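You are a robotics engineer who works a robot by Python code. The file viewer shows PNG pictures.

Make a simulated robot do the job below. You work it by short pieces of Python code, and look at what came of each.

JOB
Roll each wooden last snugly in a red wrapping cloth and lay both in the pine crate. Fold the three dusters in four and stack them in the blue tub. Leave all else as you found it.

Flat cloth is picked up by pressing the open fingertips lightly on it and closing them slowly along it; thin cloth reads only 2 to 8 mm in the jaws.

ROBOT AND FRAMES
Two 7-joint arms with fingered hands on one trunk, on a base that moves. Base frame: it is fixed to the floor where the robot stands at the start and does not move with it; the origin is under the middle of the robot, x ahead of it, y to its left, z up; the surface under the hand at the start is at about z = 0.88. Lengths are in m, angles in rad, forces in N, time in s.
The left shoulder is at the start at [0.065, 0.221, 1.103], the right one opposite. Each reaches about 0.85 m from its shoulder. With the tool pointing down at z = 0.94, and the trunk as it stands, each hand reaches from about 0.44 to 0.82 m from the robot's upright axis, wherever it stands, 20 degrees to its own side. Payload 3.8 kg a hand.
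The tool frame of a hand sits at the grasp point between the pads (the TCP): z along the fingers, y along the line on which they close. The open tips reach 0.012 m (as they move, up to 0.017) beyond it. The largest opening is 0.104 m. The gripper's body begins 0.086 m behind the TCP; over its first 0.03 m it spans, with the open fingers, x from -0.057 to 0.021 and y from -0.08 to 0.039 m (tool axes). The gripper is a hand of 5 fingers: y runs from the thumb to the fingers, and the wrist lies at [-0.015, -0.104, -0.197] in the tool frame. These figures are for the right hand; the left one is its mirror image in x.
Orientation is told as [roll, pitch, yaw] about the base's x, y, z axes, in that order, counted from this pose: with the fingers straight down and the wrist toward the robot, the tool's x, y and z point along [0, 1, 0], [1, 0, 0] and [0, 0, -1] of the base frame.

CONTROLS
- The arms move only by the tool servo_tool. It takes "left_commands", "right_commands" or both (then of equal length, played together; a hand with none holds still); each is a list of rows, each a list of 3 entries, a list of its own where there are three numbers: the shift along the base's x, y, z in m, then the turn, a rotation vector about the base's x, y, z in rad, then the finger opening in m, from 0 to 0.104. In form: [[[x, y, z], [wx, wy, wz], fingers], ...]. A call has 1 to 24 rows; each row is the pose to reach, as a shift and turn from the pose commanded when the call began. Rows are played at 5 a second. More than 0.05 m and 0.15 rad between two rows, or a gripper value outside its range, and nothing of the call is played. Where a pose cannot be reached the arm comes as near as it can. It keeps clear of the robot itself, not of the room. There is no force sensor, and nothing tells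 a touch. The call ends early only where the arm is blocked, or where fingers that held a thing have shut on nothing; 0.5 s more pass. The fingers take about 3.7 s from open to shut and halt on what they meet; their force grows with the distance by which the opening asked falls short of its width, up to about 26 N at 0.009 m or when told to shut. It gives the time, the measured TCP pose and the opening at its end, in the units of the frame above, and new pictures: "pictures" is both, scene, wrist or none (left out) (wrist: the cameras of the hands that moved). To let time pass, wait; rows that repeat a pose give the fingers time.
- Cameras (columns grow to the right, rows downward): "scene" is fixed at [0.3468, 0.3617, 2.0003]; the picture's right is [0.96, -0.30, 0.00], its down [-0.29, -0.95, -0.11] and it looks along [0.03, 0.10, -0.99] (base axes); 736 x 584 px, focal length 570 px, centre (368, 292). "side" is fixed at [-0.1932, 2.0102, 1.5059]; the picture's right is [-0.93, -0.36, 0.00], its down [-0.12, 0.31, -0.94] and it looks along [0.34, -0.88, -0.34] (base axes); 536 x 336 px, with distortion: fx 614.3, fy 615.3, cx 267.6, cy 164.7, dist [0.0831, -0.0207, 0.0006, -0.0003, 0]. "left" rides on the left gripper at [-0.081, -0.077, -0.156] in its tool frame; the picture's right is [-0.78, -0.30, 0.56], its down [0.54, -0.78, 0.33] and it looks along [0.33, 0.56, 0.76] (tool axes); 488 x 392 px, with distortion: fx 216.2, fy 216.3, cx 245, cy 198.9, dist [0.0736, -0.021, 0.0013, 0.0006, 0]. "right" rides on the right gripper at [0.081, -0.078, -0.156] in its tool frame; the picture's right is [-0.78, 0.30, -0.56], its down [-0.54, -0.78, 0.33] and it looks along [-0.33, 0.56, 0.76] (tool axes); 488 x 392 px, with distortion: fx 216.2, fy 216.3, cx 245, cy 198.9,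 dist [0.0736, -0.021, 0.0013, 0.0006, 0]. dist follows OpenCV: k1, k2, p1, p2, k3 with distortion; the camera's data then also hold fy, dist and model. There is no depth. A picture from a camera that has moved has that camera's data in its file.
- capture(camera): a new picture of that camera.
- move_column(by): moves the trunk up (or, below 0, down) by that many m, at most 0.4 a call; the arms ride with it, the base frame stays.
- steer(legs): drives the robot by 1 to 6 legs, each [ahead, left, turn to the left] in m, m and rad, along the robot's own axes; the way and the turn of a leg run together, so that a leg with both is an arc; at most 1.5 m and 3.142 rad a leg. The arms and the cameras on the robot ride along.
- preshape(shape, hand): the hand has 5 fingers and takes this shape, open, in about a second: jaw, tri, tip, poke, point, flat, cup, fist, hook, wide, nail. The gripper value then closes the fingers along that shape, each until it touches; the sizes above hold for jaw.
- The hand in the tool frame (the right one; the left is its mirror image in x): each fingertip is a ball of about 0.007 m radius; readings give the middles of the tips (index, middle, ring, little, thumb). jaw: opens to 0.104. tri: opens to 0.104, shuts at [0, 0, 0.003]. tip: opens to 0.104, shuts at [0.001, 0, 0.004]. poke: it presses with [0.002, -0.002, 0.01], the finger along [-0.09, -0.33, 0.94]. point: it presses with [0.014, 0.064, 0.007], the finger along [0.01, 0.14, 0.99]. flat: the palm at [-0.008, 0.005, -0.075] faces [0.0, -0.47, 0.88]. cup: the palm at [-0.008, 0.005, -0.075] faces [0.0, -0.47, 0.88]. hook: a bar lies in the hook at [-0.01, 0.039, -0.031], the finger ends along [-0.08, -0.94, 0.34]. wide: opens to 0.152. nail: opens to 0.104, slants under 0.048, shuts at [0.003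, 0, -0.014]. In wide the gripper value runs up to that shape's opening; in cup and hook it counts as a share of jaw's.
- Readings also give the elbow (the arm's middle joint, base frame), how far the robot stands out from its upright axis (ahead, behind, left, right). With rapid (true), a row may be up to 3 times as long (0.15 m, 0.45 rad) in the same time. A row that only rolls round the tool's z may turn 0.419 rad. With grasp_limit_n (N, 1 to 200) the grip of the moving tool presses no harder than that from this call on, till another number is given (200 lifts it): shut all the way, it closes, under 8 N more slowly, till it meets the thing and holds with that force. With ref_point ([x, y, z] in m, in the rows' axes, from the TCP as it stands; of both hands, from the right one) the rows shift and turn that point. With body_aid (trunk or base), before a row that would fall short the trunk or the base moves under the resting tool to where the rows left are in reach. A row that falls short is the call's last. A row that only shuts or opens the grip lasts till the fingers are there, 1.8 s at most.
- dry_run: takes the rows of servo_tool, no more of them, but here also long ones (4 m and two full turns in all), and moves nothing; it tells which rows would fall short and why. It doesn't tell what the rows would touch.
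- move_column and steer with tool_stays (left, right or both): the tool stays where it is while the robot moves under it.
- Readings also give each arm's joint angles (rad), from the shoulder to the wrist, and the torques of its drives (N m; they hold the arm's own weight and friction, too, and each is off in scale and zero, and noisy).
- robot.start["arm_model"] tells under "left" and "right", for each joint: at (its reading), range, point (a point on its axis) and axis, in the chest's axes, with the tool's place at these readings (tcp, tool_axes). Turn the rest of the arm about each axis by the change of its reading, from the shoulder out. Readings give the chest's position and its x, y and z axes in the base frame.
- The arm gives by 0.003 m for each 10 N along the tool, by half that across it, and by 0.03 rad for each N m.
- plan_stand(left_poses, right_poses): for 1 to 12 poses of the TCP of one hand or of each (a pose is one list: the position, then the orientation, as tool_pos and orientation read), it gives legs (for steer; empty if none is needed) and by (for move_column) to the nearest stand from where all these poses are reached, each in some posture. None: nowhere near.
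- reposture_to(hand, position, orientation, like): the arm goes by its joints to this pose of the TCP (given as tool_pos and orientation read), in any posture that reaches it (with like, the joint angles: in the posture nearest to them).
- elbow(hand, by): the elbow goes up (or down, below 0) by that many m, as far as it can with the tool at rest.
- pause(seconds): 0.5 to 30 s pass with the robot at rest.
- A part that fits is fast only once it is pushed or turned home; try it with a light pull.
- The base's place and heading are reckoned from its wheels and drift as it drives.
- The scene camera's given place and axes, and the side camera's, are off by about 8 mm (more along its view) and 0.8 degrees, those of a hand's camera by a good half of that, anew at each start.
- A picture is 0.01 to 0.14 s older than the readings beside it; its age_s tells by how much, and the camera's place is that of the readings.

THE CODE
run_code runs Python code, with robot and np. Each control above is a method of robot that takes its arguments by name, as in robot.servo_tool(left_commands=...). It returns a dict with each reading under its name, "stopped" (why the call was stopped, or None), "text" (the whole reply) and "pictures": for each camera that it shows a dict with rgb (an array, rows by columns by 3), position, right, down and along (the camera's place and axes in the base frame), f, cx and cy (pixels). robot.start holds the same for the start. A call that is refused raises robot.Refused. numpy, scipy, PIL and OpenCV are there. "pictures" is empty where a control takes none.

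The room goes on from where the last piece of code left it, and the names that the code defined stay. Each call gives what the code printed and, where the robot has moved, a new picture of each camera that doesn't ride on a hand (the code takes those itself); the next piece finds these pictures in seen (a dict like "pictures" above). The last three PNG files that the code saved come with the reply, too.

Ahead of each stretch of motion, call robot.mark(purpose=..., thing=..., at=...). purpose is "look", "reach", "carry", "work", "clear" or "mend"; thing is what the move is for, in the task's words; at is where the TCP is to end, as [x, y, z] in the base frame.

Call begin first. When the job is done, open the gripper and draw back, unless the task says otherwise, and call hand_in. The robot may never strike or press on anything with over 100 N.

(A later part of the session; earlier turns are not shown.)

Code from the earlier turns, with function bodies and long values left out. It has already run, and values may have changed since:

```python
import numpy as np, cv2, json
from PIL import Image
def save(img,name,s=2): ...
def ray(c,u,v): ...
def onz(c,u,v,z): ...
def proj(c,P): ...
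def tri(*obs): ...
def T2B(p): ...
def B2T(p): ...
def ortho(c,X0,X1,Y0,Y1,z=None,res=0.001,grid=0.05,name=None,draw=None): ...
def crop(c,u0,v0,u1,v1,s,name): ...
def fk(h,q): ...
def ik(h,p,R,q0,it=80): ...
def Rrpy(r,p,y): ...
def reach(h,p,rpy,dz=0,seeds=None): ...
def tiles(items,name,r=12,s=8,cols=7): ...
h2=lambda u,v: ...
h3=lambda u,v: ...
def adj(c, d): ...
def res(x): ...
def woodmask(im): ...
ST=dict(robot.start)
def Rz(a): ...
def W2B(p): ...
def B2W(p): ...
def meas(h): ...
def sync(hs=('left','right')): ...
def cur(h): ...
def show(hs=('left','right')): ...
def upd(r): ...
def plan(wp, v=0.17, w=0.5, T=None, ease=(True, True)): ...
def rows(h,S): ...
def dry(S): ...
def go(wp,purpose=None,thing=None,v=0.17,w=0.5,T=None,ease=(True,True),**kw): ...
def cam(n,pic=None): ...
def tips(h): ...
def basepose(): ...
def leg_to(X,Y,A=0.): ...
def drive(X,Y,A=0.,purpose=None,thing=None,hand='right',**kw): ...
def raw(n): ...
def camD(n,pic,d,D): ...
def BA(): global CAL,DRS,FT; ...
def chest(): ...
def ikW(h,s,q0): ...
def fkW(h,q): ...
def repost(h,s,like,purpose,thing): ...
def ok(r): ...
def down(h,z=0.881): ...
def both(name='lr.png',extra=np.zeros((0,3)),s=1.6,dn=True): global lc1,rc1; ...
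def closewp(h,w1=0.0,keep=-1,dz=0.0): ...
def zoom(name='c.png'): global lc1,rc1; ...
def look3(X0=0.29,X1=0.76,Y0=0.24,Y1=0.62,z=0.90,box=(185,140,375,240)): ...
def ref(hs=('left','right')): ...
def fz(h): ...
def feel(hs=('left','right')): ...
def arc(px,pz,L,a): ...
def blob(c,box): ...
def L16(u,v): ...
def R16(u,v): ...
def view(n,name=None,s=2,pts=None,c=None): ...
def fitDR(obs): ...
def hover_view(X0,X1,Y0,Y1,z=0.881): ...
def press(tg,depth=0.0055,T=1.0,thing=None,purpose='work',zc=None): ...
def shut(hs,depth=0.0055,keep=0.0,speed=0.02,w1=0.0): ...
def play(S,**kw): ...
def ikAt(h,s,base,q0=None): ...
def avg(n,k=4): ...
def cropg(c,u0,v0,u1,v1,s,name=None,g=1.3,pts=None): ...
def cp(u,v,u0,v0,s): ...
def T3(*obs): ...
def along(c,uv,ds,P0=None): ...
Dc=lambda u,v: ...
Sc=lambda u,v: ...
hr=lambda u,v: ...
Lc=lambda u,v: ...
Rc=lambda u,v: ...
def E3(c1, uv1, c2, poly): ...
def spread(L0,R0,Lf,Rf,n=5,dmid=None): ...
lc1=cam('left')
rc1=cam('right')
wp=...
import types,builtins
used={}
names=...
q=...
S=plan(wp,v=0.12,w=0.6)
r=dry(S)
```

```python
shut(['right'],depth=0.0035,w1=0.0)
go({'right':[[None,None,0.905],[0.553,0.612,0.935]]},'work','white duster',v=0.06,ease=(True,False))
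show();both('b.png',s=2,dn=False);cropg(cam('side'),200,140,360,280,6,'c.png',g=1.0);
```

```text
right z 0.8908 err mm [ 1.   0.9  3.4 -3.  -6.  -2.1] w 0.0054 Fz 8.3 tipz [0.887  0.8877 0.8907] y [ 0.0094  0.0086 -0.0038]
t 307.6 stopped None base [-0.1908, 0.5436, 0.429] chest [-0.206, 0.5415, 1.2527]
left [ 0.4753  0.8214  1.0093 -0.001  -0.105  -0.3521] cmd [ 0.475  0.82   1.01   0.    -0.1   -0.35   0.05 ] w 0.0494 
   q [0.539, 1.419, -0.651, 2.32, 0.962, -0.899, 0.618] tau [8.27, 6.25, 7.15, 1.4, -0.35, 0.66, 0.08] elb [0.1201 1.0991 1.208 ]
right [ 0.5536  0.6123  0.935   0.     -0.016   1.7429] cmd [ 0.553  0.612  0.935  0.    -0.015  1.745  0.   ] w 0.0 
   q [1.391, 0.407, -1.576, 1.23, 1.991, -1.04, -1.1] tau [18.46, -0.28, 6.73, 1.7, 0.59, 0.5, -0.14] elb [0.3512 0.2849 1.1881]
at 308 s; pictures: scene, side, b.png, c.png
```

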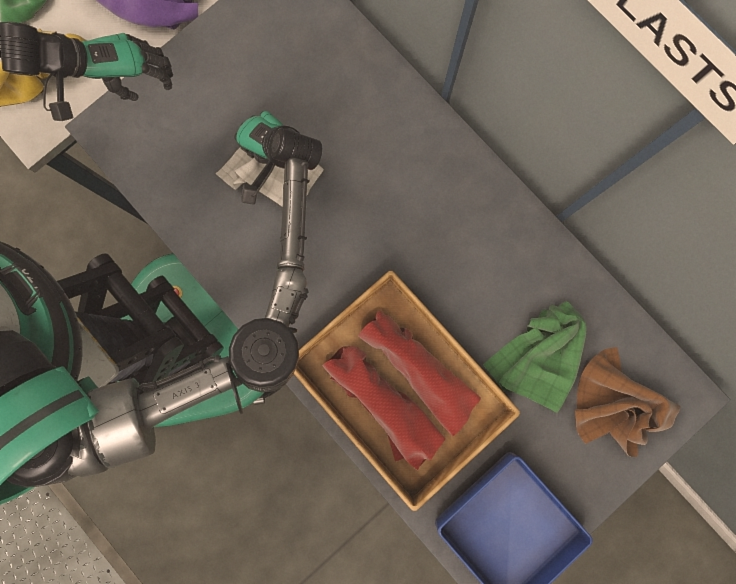

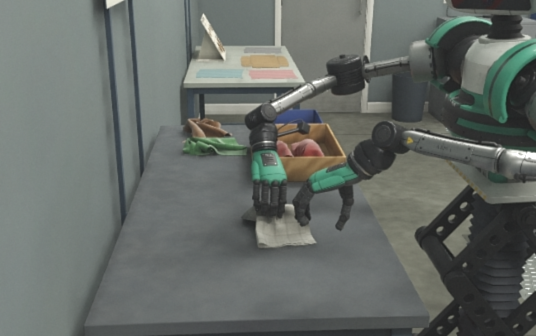

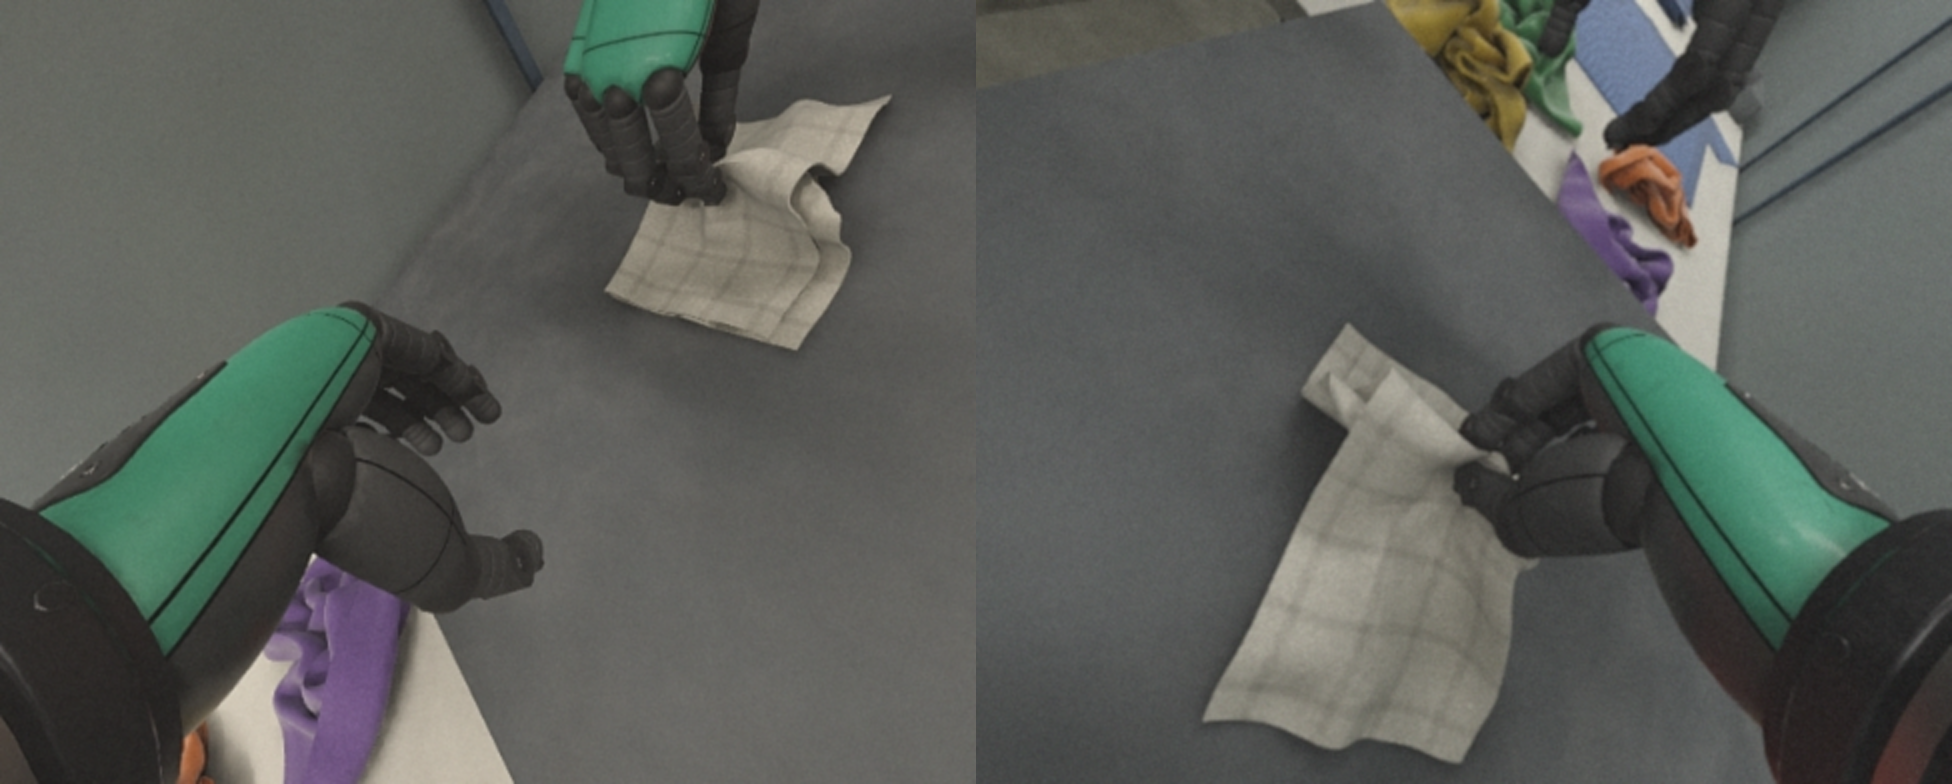

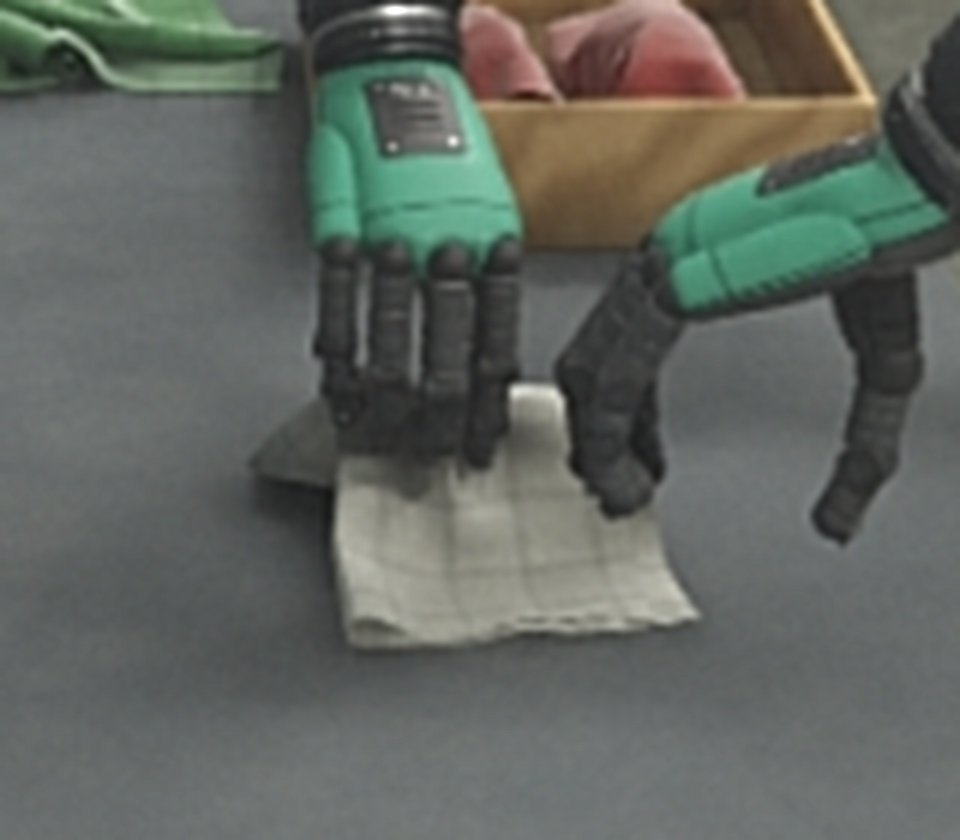

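```python
a=cropg(avg('left',2),290,30,460,190,6)
go({'right':[[0.553,0.612,0.975]]},'work','white duster',v=0.07,ease=(False,True))
lc1=avg('left',2);rc1=avg('right',2)
Image.fromarray(np.hstack([a,cropg(lc1,290,20,460,180,6)])).save('a.png');cropg(rc1,100,150,300,392,5,'b.png');cropg(cam('side'),200,120,360,280,6,'c.png',g=1.0);
```

```text
at 309 s; pictures: scene, side, b.png, c.png
```

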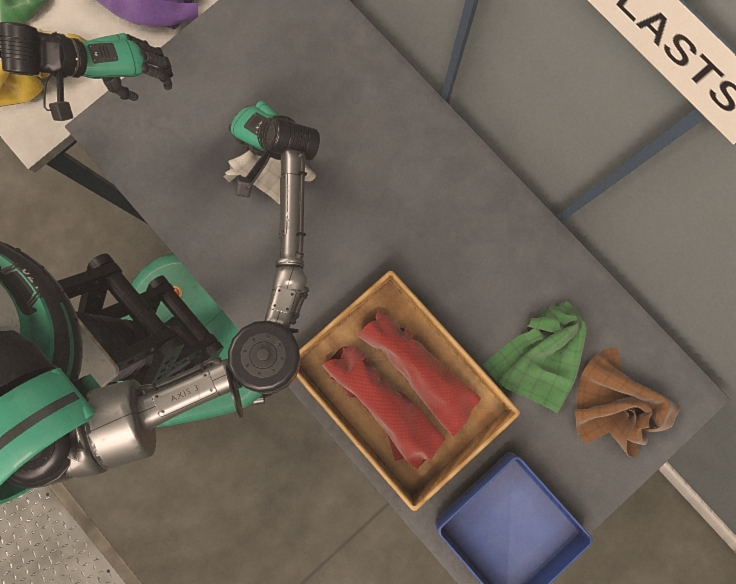

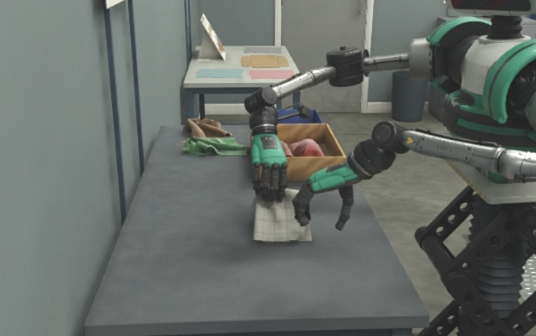

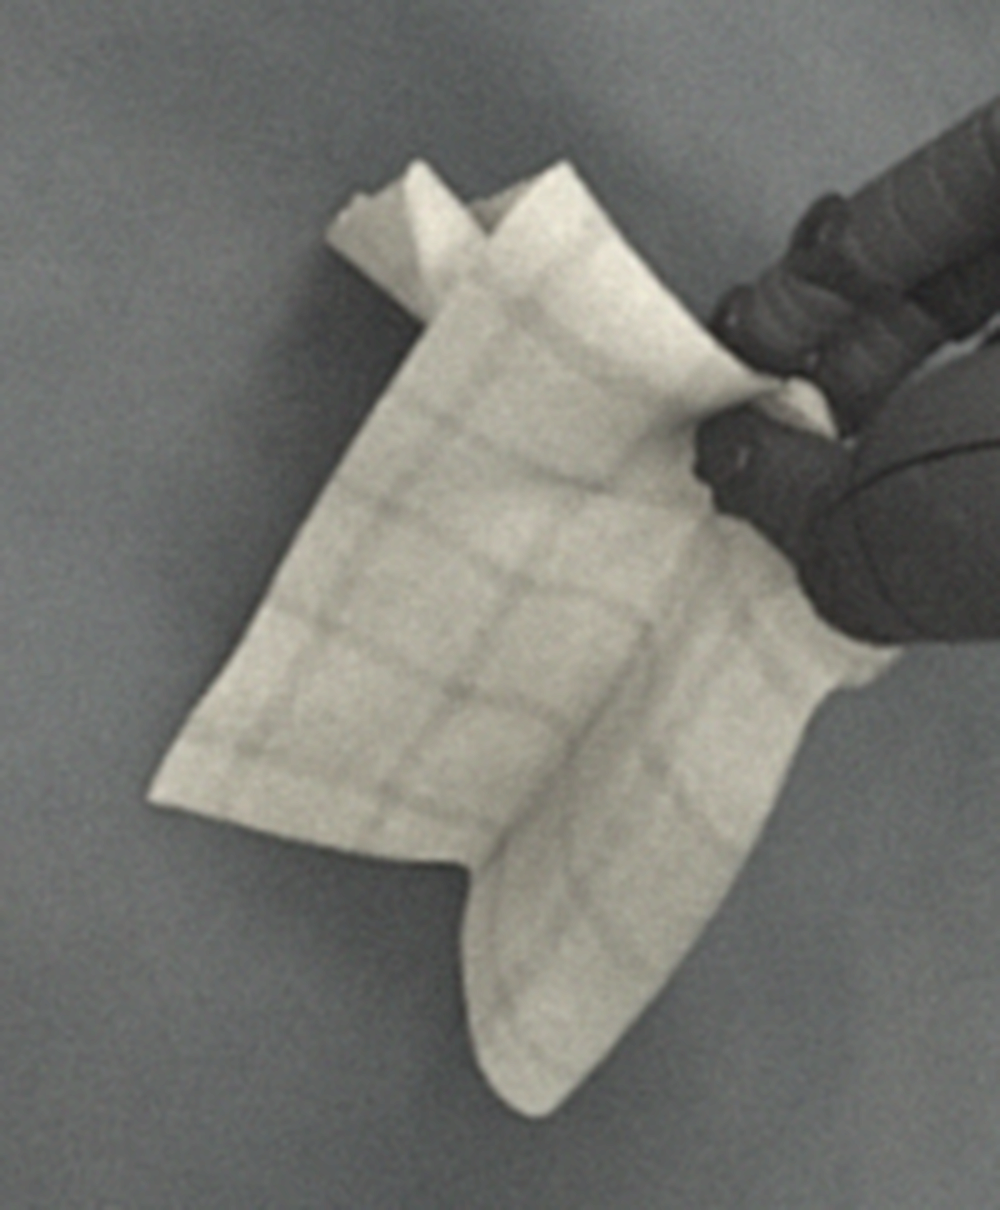

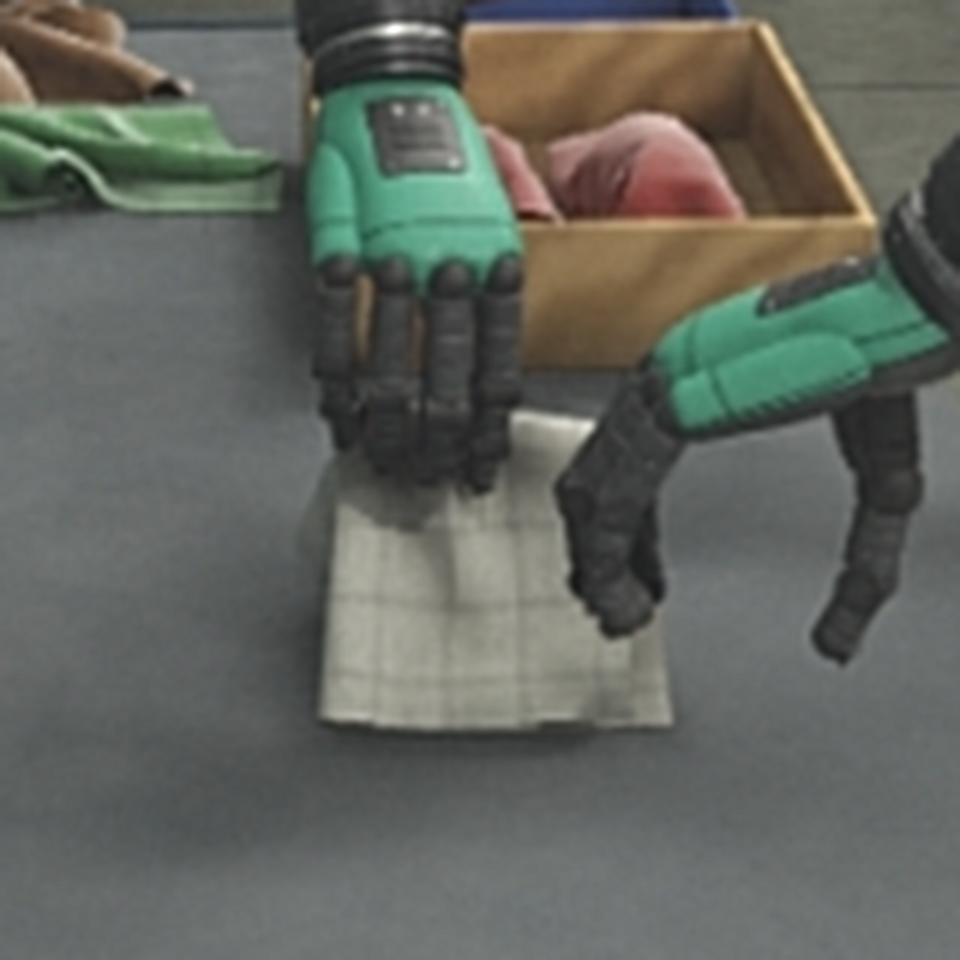

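View /tmp/a.png

```text
The path /tmp/a.png does not exist. Please provide a valid path.
```

```python
cropg(lc1,290,20,460,180,7,'d.png');import os;print(os.getcwd())
```

```text
/workdir/runs/start0
at 309 s; pictures: d.png
```

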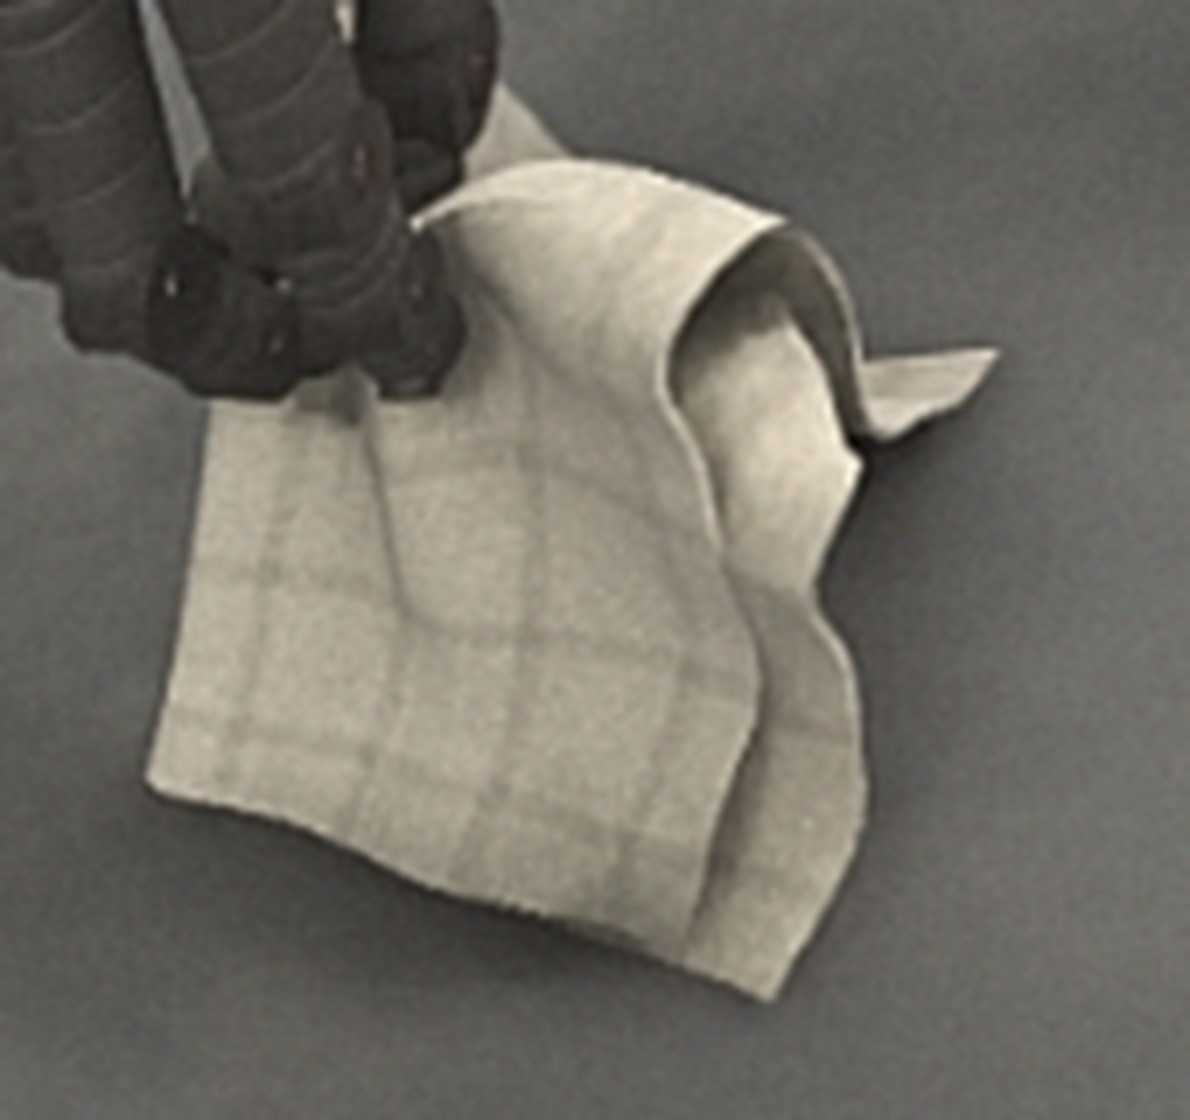

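```python
go({'right':[[0.555,0.598,0.945],[0.556,0.592,0.915],[0.556,0.592,0.897]]},'mend','white duster',v=0.06)
yv=np.array([np.cos(1.745),np.sin(1.745)])
p=np.array([0.556,0.592])-0.012*yv
go({'right':[[p[0],p[1],0.902,None,None,None,0.03],[p[0],p[1],0.915,None,None,None,0.072]]},'mend','white duster',T=[1.0,1.4])
both('b.png',s=2,dn=True)
sc=cam('scene');Image.fromarray(np.hstack([ortho(c,0.42,0.70,0.42,0.78,z=0.884,res=0.0006,draw=tips('right')) for c in (lc1,rc1,sc)])).save('a.png');show()
```

```text
t 314.2 stopped None base [-0.1908, 0.5436, 0.429] chest [-0.2056, 0.5418, 1.2519]
left [ 0.4754  0.8214  1.0091 -0.001  -0.105  -0.3521] cmd [ 0.475  0.82   1.01   0.    -0.1   -0.35   0.05 ] w 0.0494 
   q [0.541, 1.419, -0.649, 2.321, 0.965, -0.901, 0.618] tau [8.68, 6.75, 7.19, 1.48, -0.34, 0.69, 0.07] elb [0.12   1.0991 1.2071]
right [ 0.5586  0.5809  0.9146  0.     -0.016   1.7429] cmd [ 0.5581  0.5802  0.915   0.     -0.015   1.745   0.072 ] w 0.074 
   q [1.36, 0.459, -1.58, 1.218, 2.012, -1.045, -1.182] tau [18.76, -0.06, 6.7, 1.57, 0.58, 0.46, -0.1] elb [0.3449 0.2702 1.1788]
at 314 s; pictures: scene, side, b.png, a.png
```

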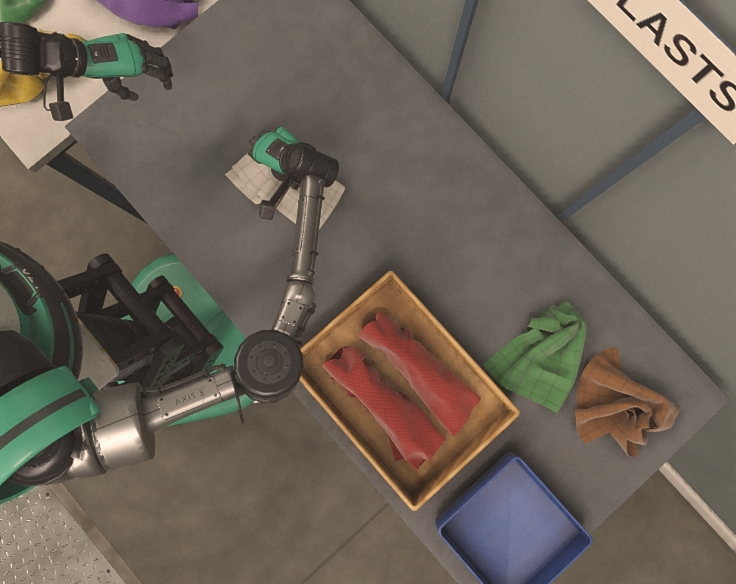

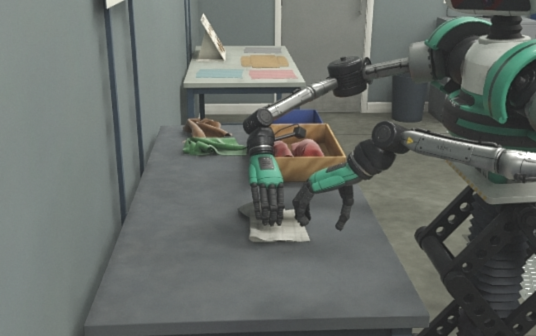

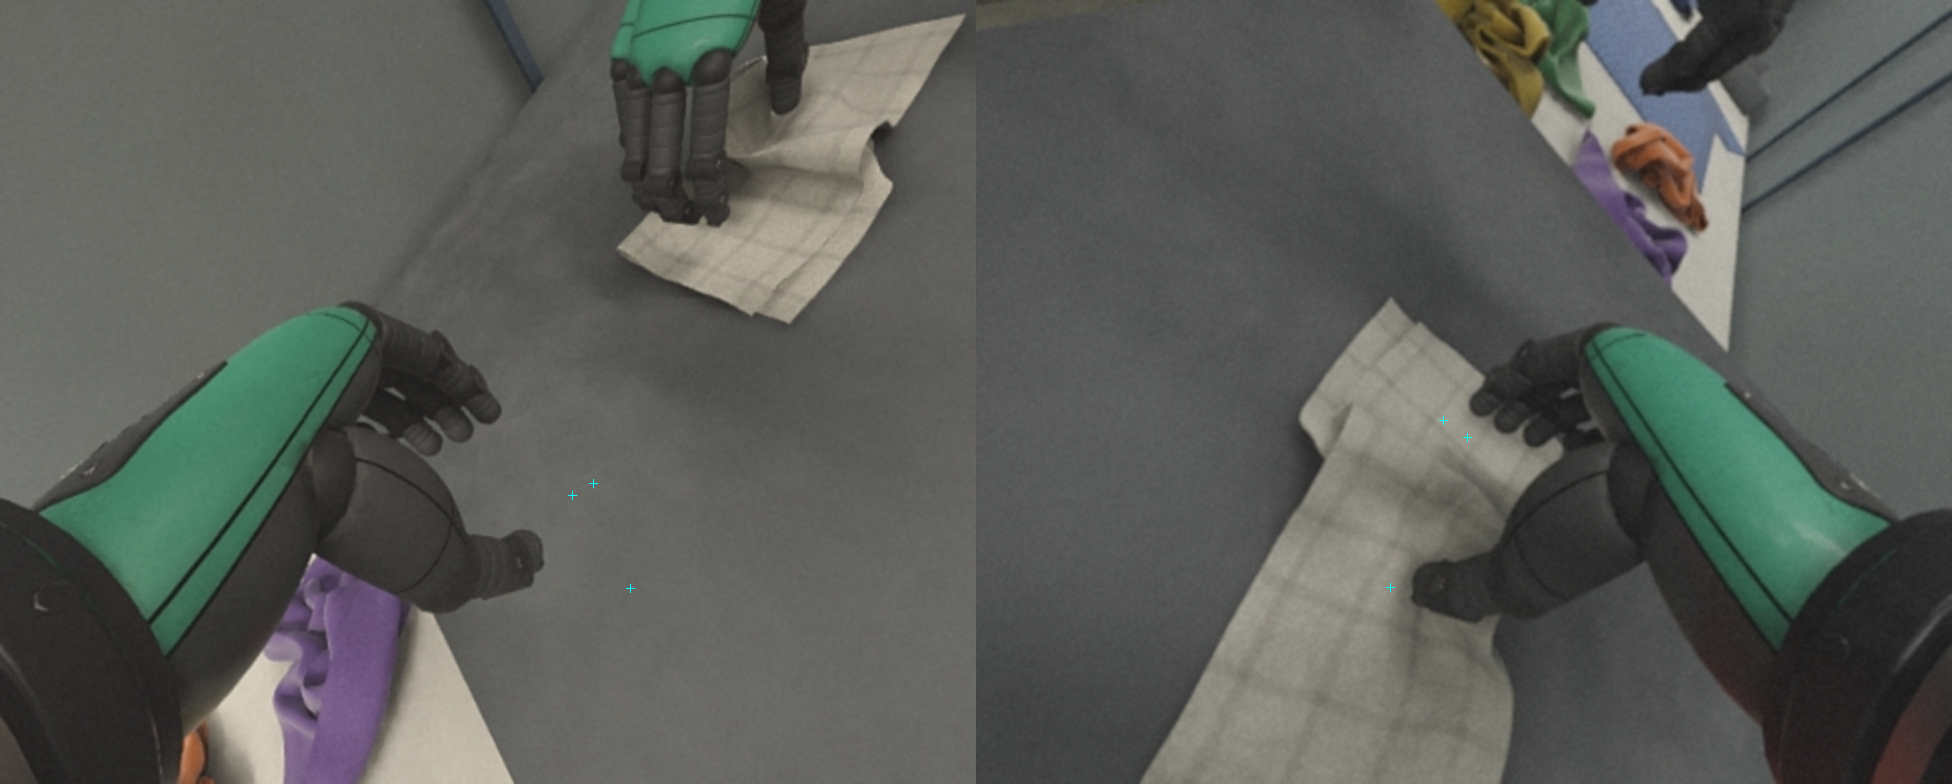

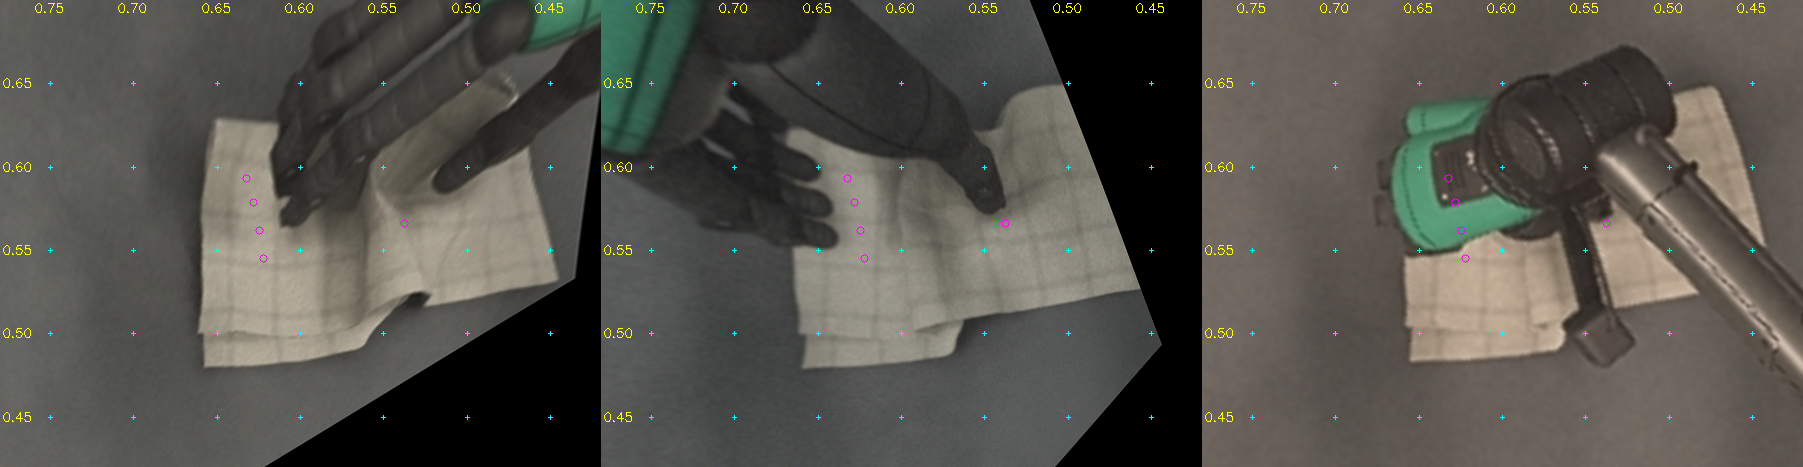

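```python
lc1=avg('left',3);rc1=avg('right',3)
cropg(lc1,300,0,488,170,6,'a.png');cropg(rc1,130,135,310,320,6,'b.png');
```

```text
at 314 s; pictures: a.png, b.png
```

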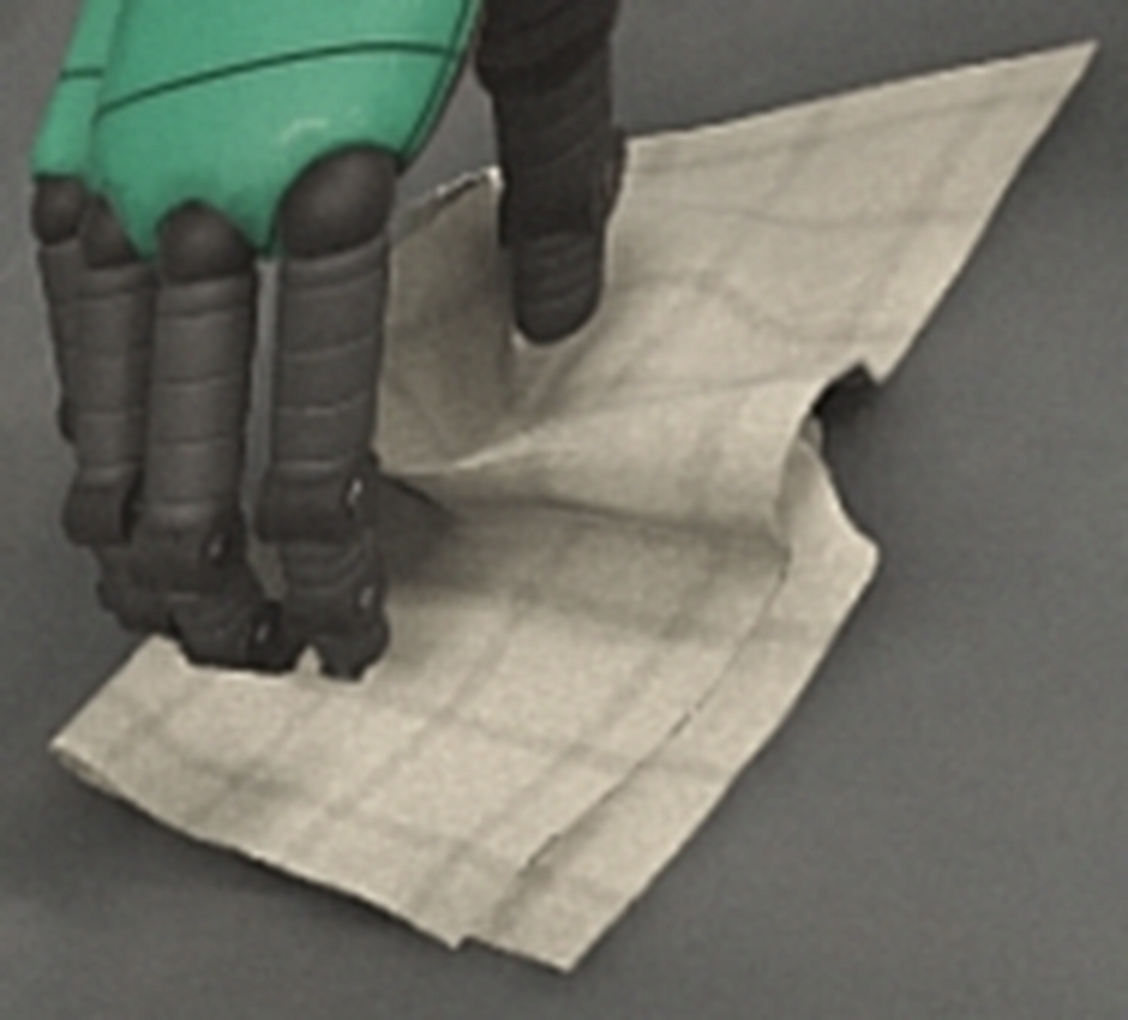

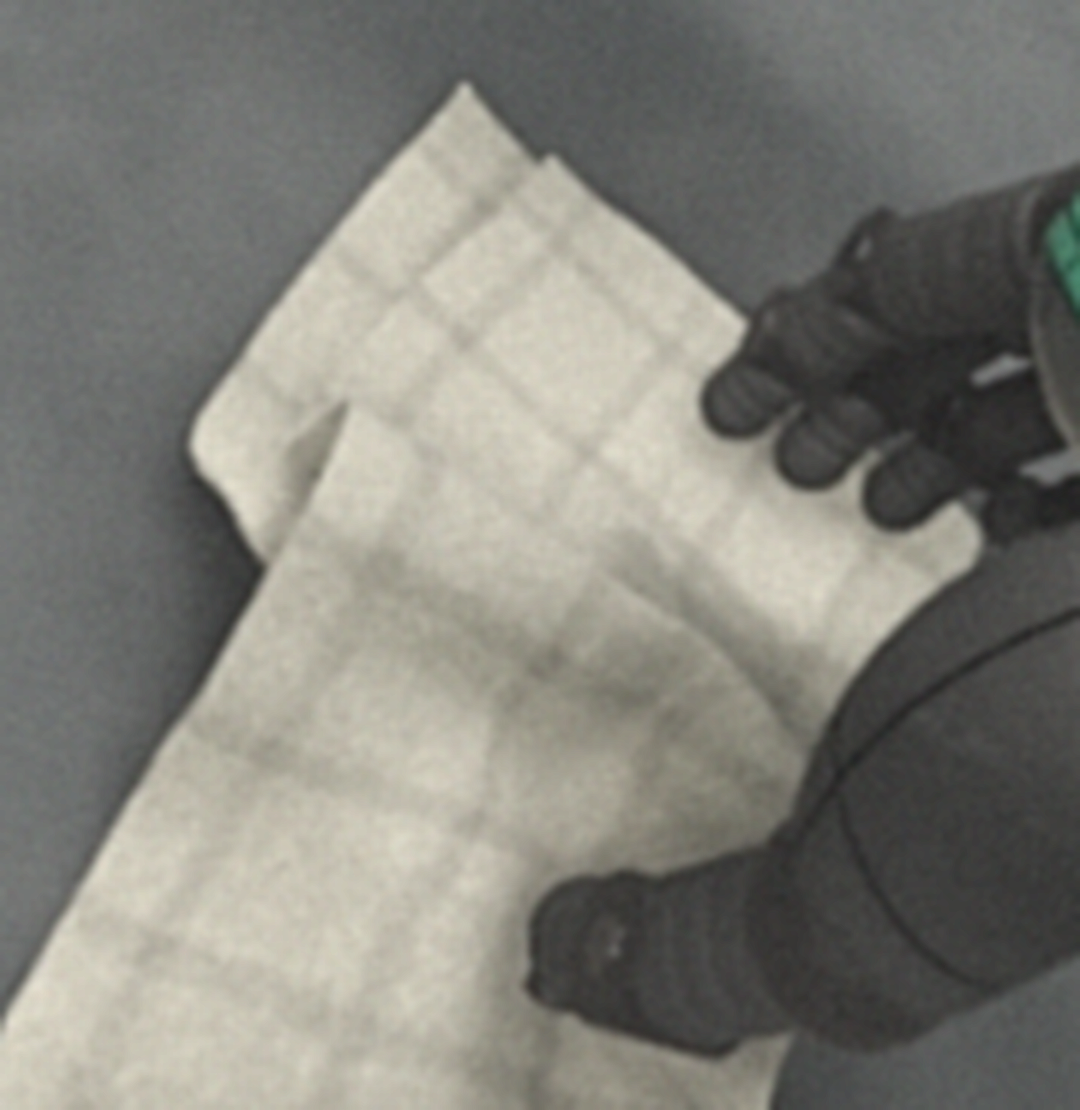

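```python
go({'right':[[0.560,0.560,0.905,0,-0.015,1.72,0.05]]},'mend','white duster',T=[0.9])
print(tips('right'))
press({'right':[0.560,0.559]},depth=0.005,thing='white duster',purpose='mend',T=0.6)
shut(['right'],depth=0.0048,keep=-1,w1=0.018)
both('b.png',s=2,dn=False);cropg(cam('side'),200,140,360,280,6,'c.png',g=1.0);
```

```text
[[0.5501 0.5904 0.9011]
 [0.5665 0.5929 0.9024]
 [0.5833 0.5948 0.9048]
 [0.5967 0.6068 0.9189]
 [0.5655 0.5281 0.9008]]
right z 0.8932 err mm [-0.4  1.6  7.2 -5.   6.  -3.1] w 0.051 Fz 12.1 tipz [0.8893 0.8906 0.8901] y [ 0.0314  0.0314 -0.0331]
right z 0.8900 err mm [ 0.5  1.8  1.6 -2.  -2.  -2.1] w 0.0173 Fz 3.8 tipz [0.8882 0.8881 0.8904] y [ 0.012   0.0148 -0.0054]
at 319 s; pictures: scene, side, b.png, c.png
```

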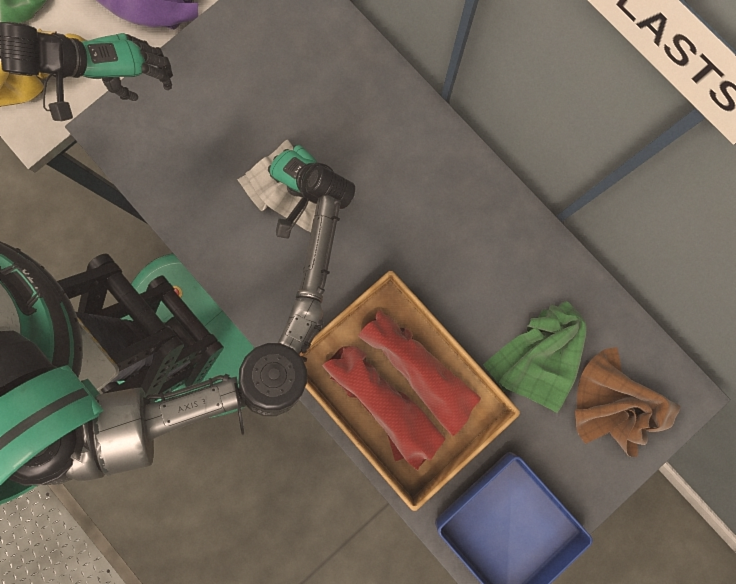

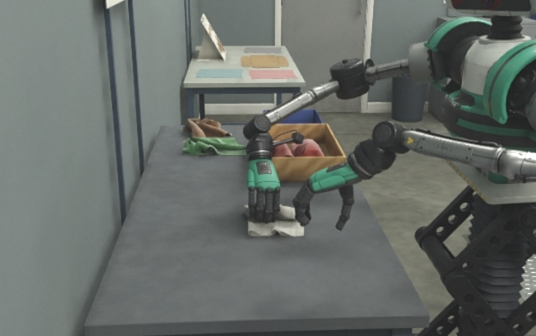

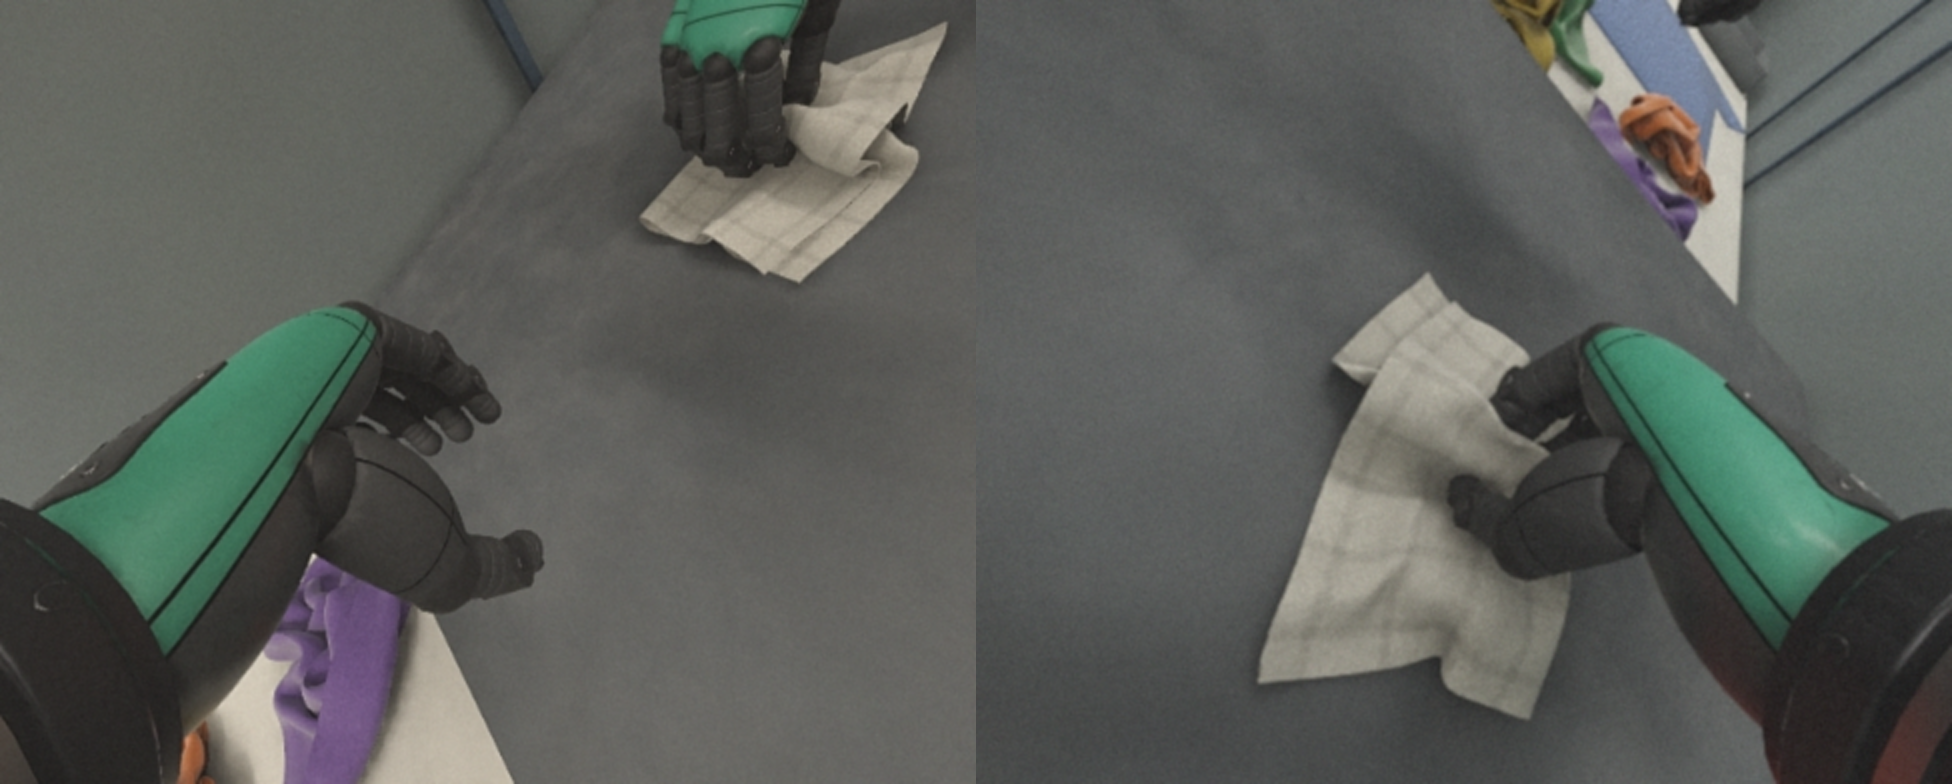

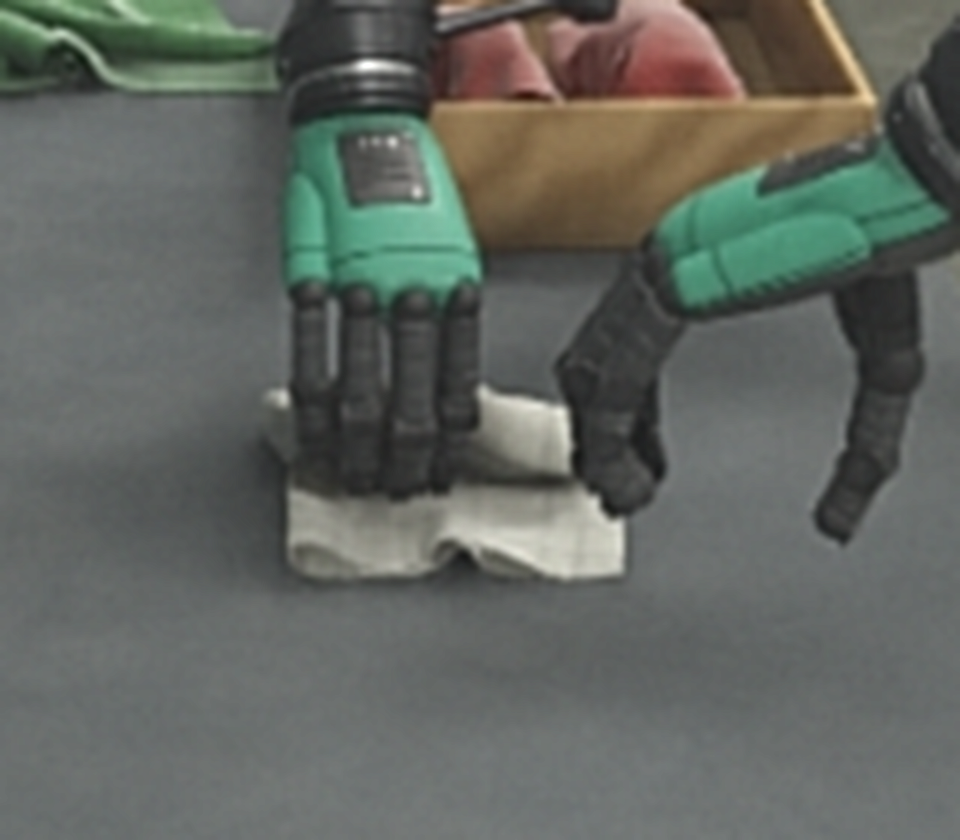

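```python
go({'right':[[None,None,0.8895,None,None,None,0.0]]},'work','white duster',T=[1.0]);print(ST['right_width'])
c=cur('right')
go({'right':[[c[0],c[1],0.92],[c[0],c[1],1.03]]},'work','white duster',v=0.09)
show()
lc1=avg('left',2);rc1=avg('right',2)
both('b.png',s=2,dn=False);cropg(cam('side'),200,100,360,260,6,'c.png',g=1.0);
```

```text
0.0073
t 322.9 stopped None base [-0.1908, 0.5436, 0.429] chest [-0.2055, 0.5419, 1.2523]
left [ 0.4754  0.8214  1.0091 -0.001  -0.103  -0.3521] cmd [ 0.475  0.82   1.01   0.    -0.1   -0.35   0.05 ] w 0.0494 
   q [0.541, 1.419, -0.651, 2.321, 0.965, -0.899, 0.618] tau [8.93, 6.75, 7.21, 1.58, -0.36, 0.65, 0.06] elb [0.12   1.0991 1.2071]
right [ 0.563   0.5439  1.03    0.     -0.016   1.7159] cmd [ 0.5624  0.5432  1.03    0.     -0.015   1.72    0.    ] w 0.0027 
   q [1.543, 0.599, -1.529, 1.356, 2.077, -1.194, -1.065] tau [18.37, -0.03, 7.39, 0.76, 0.71, 0.48, -0.17] elb [0.3371 0.2333 1.2319]
at 325 s; pictures: scene, side, b.png, c.png
```

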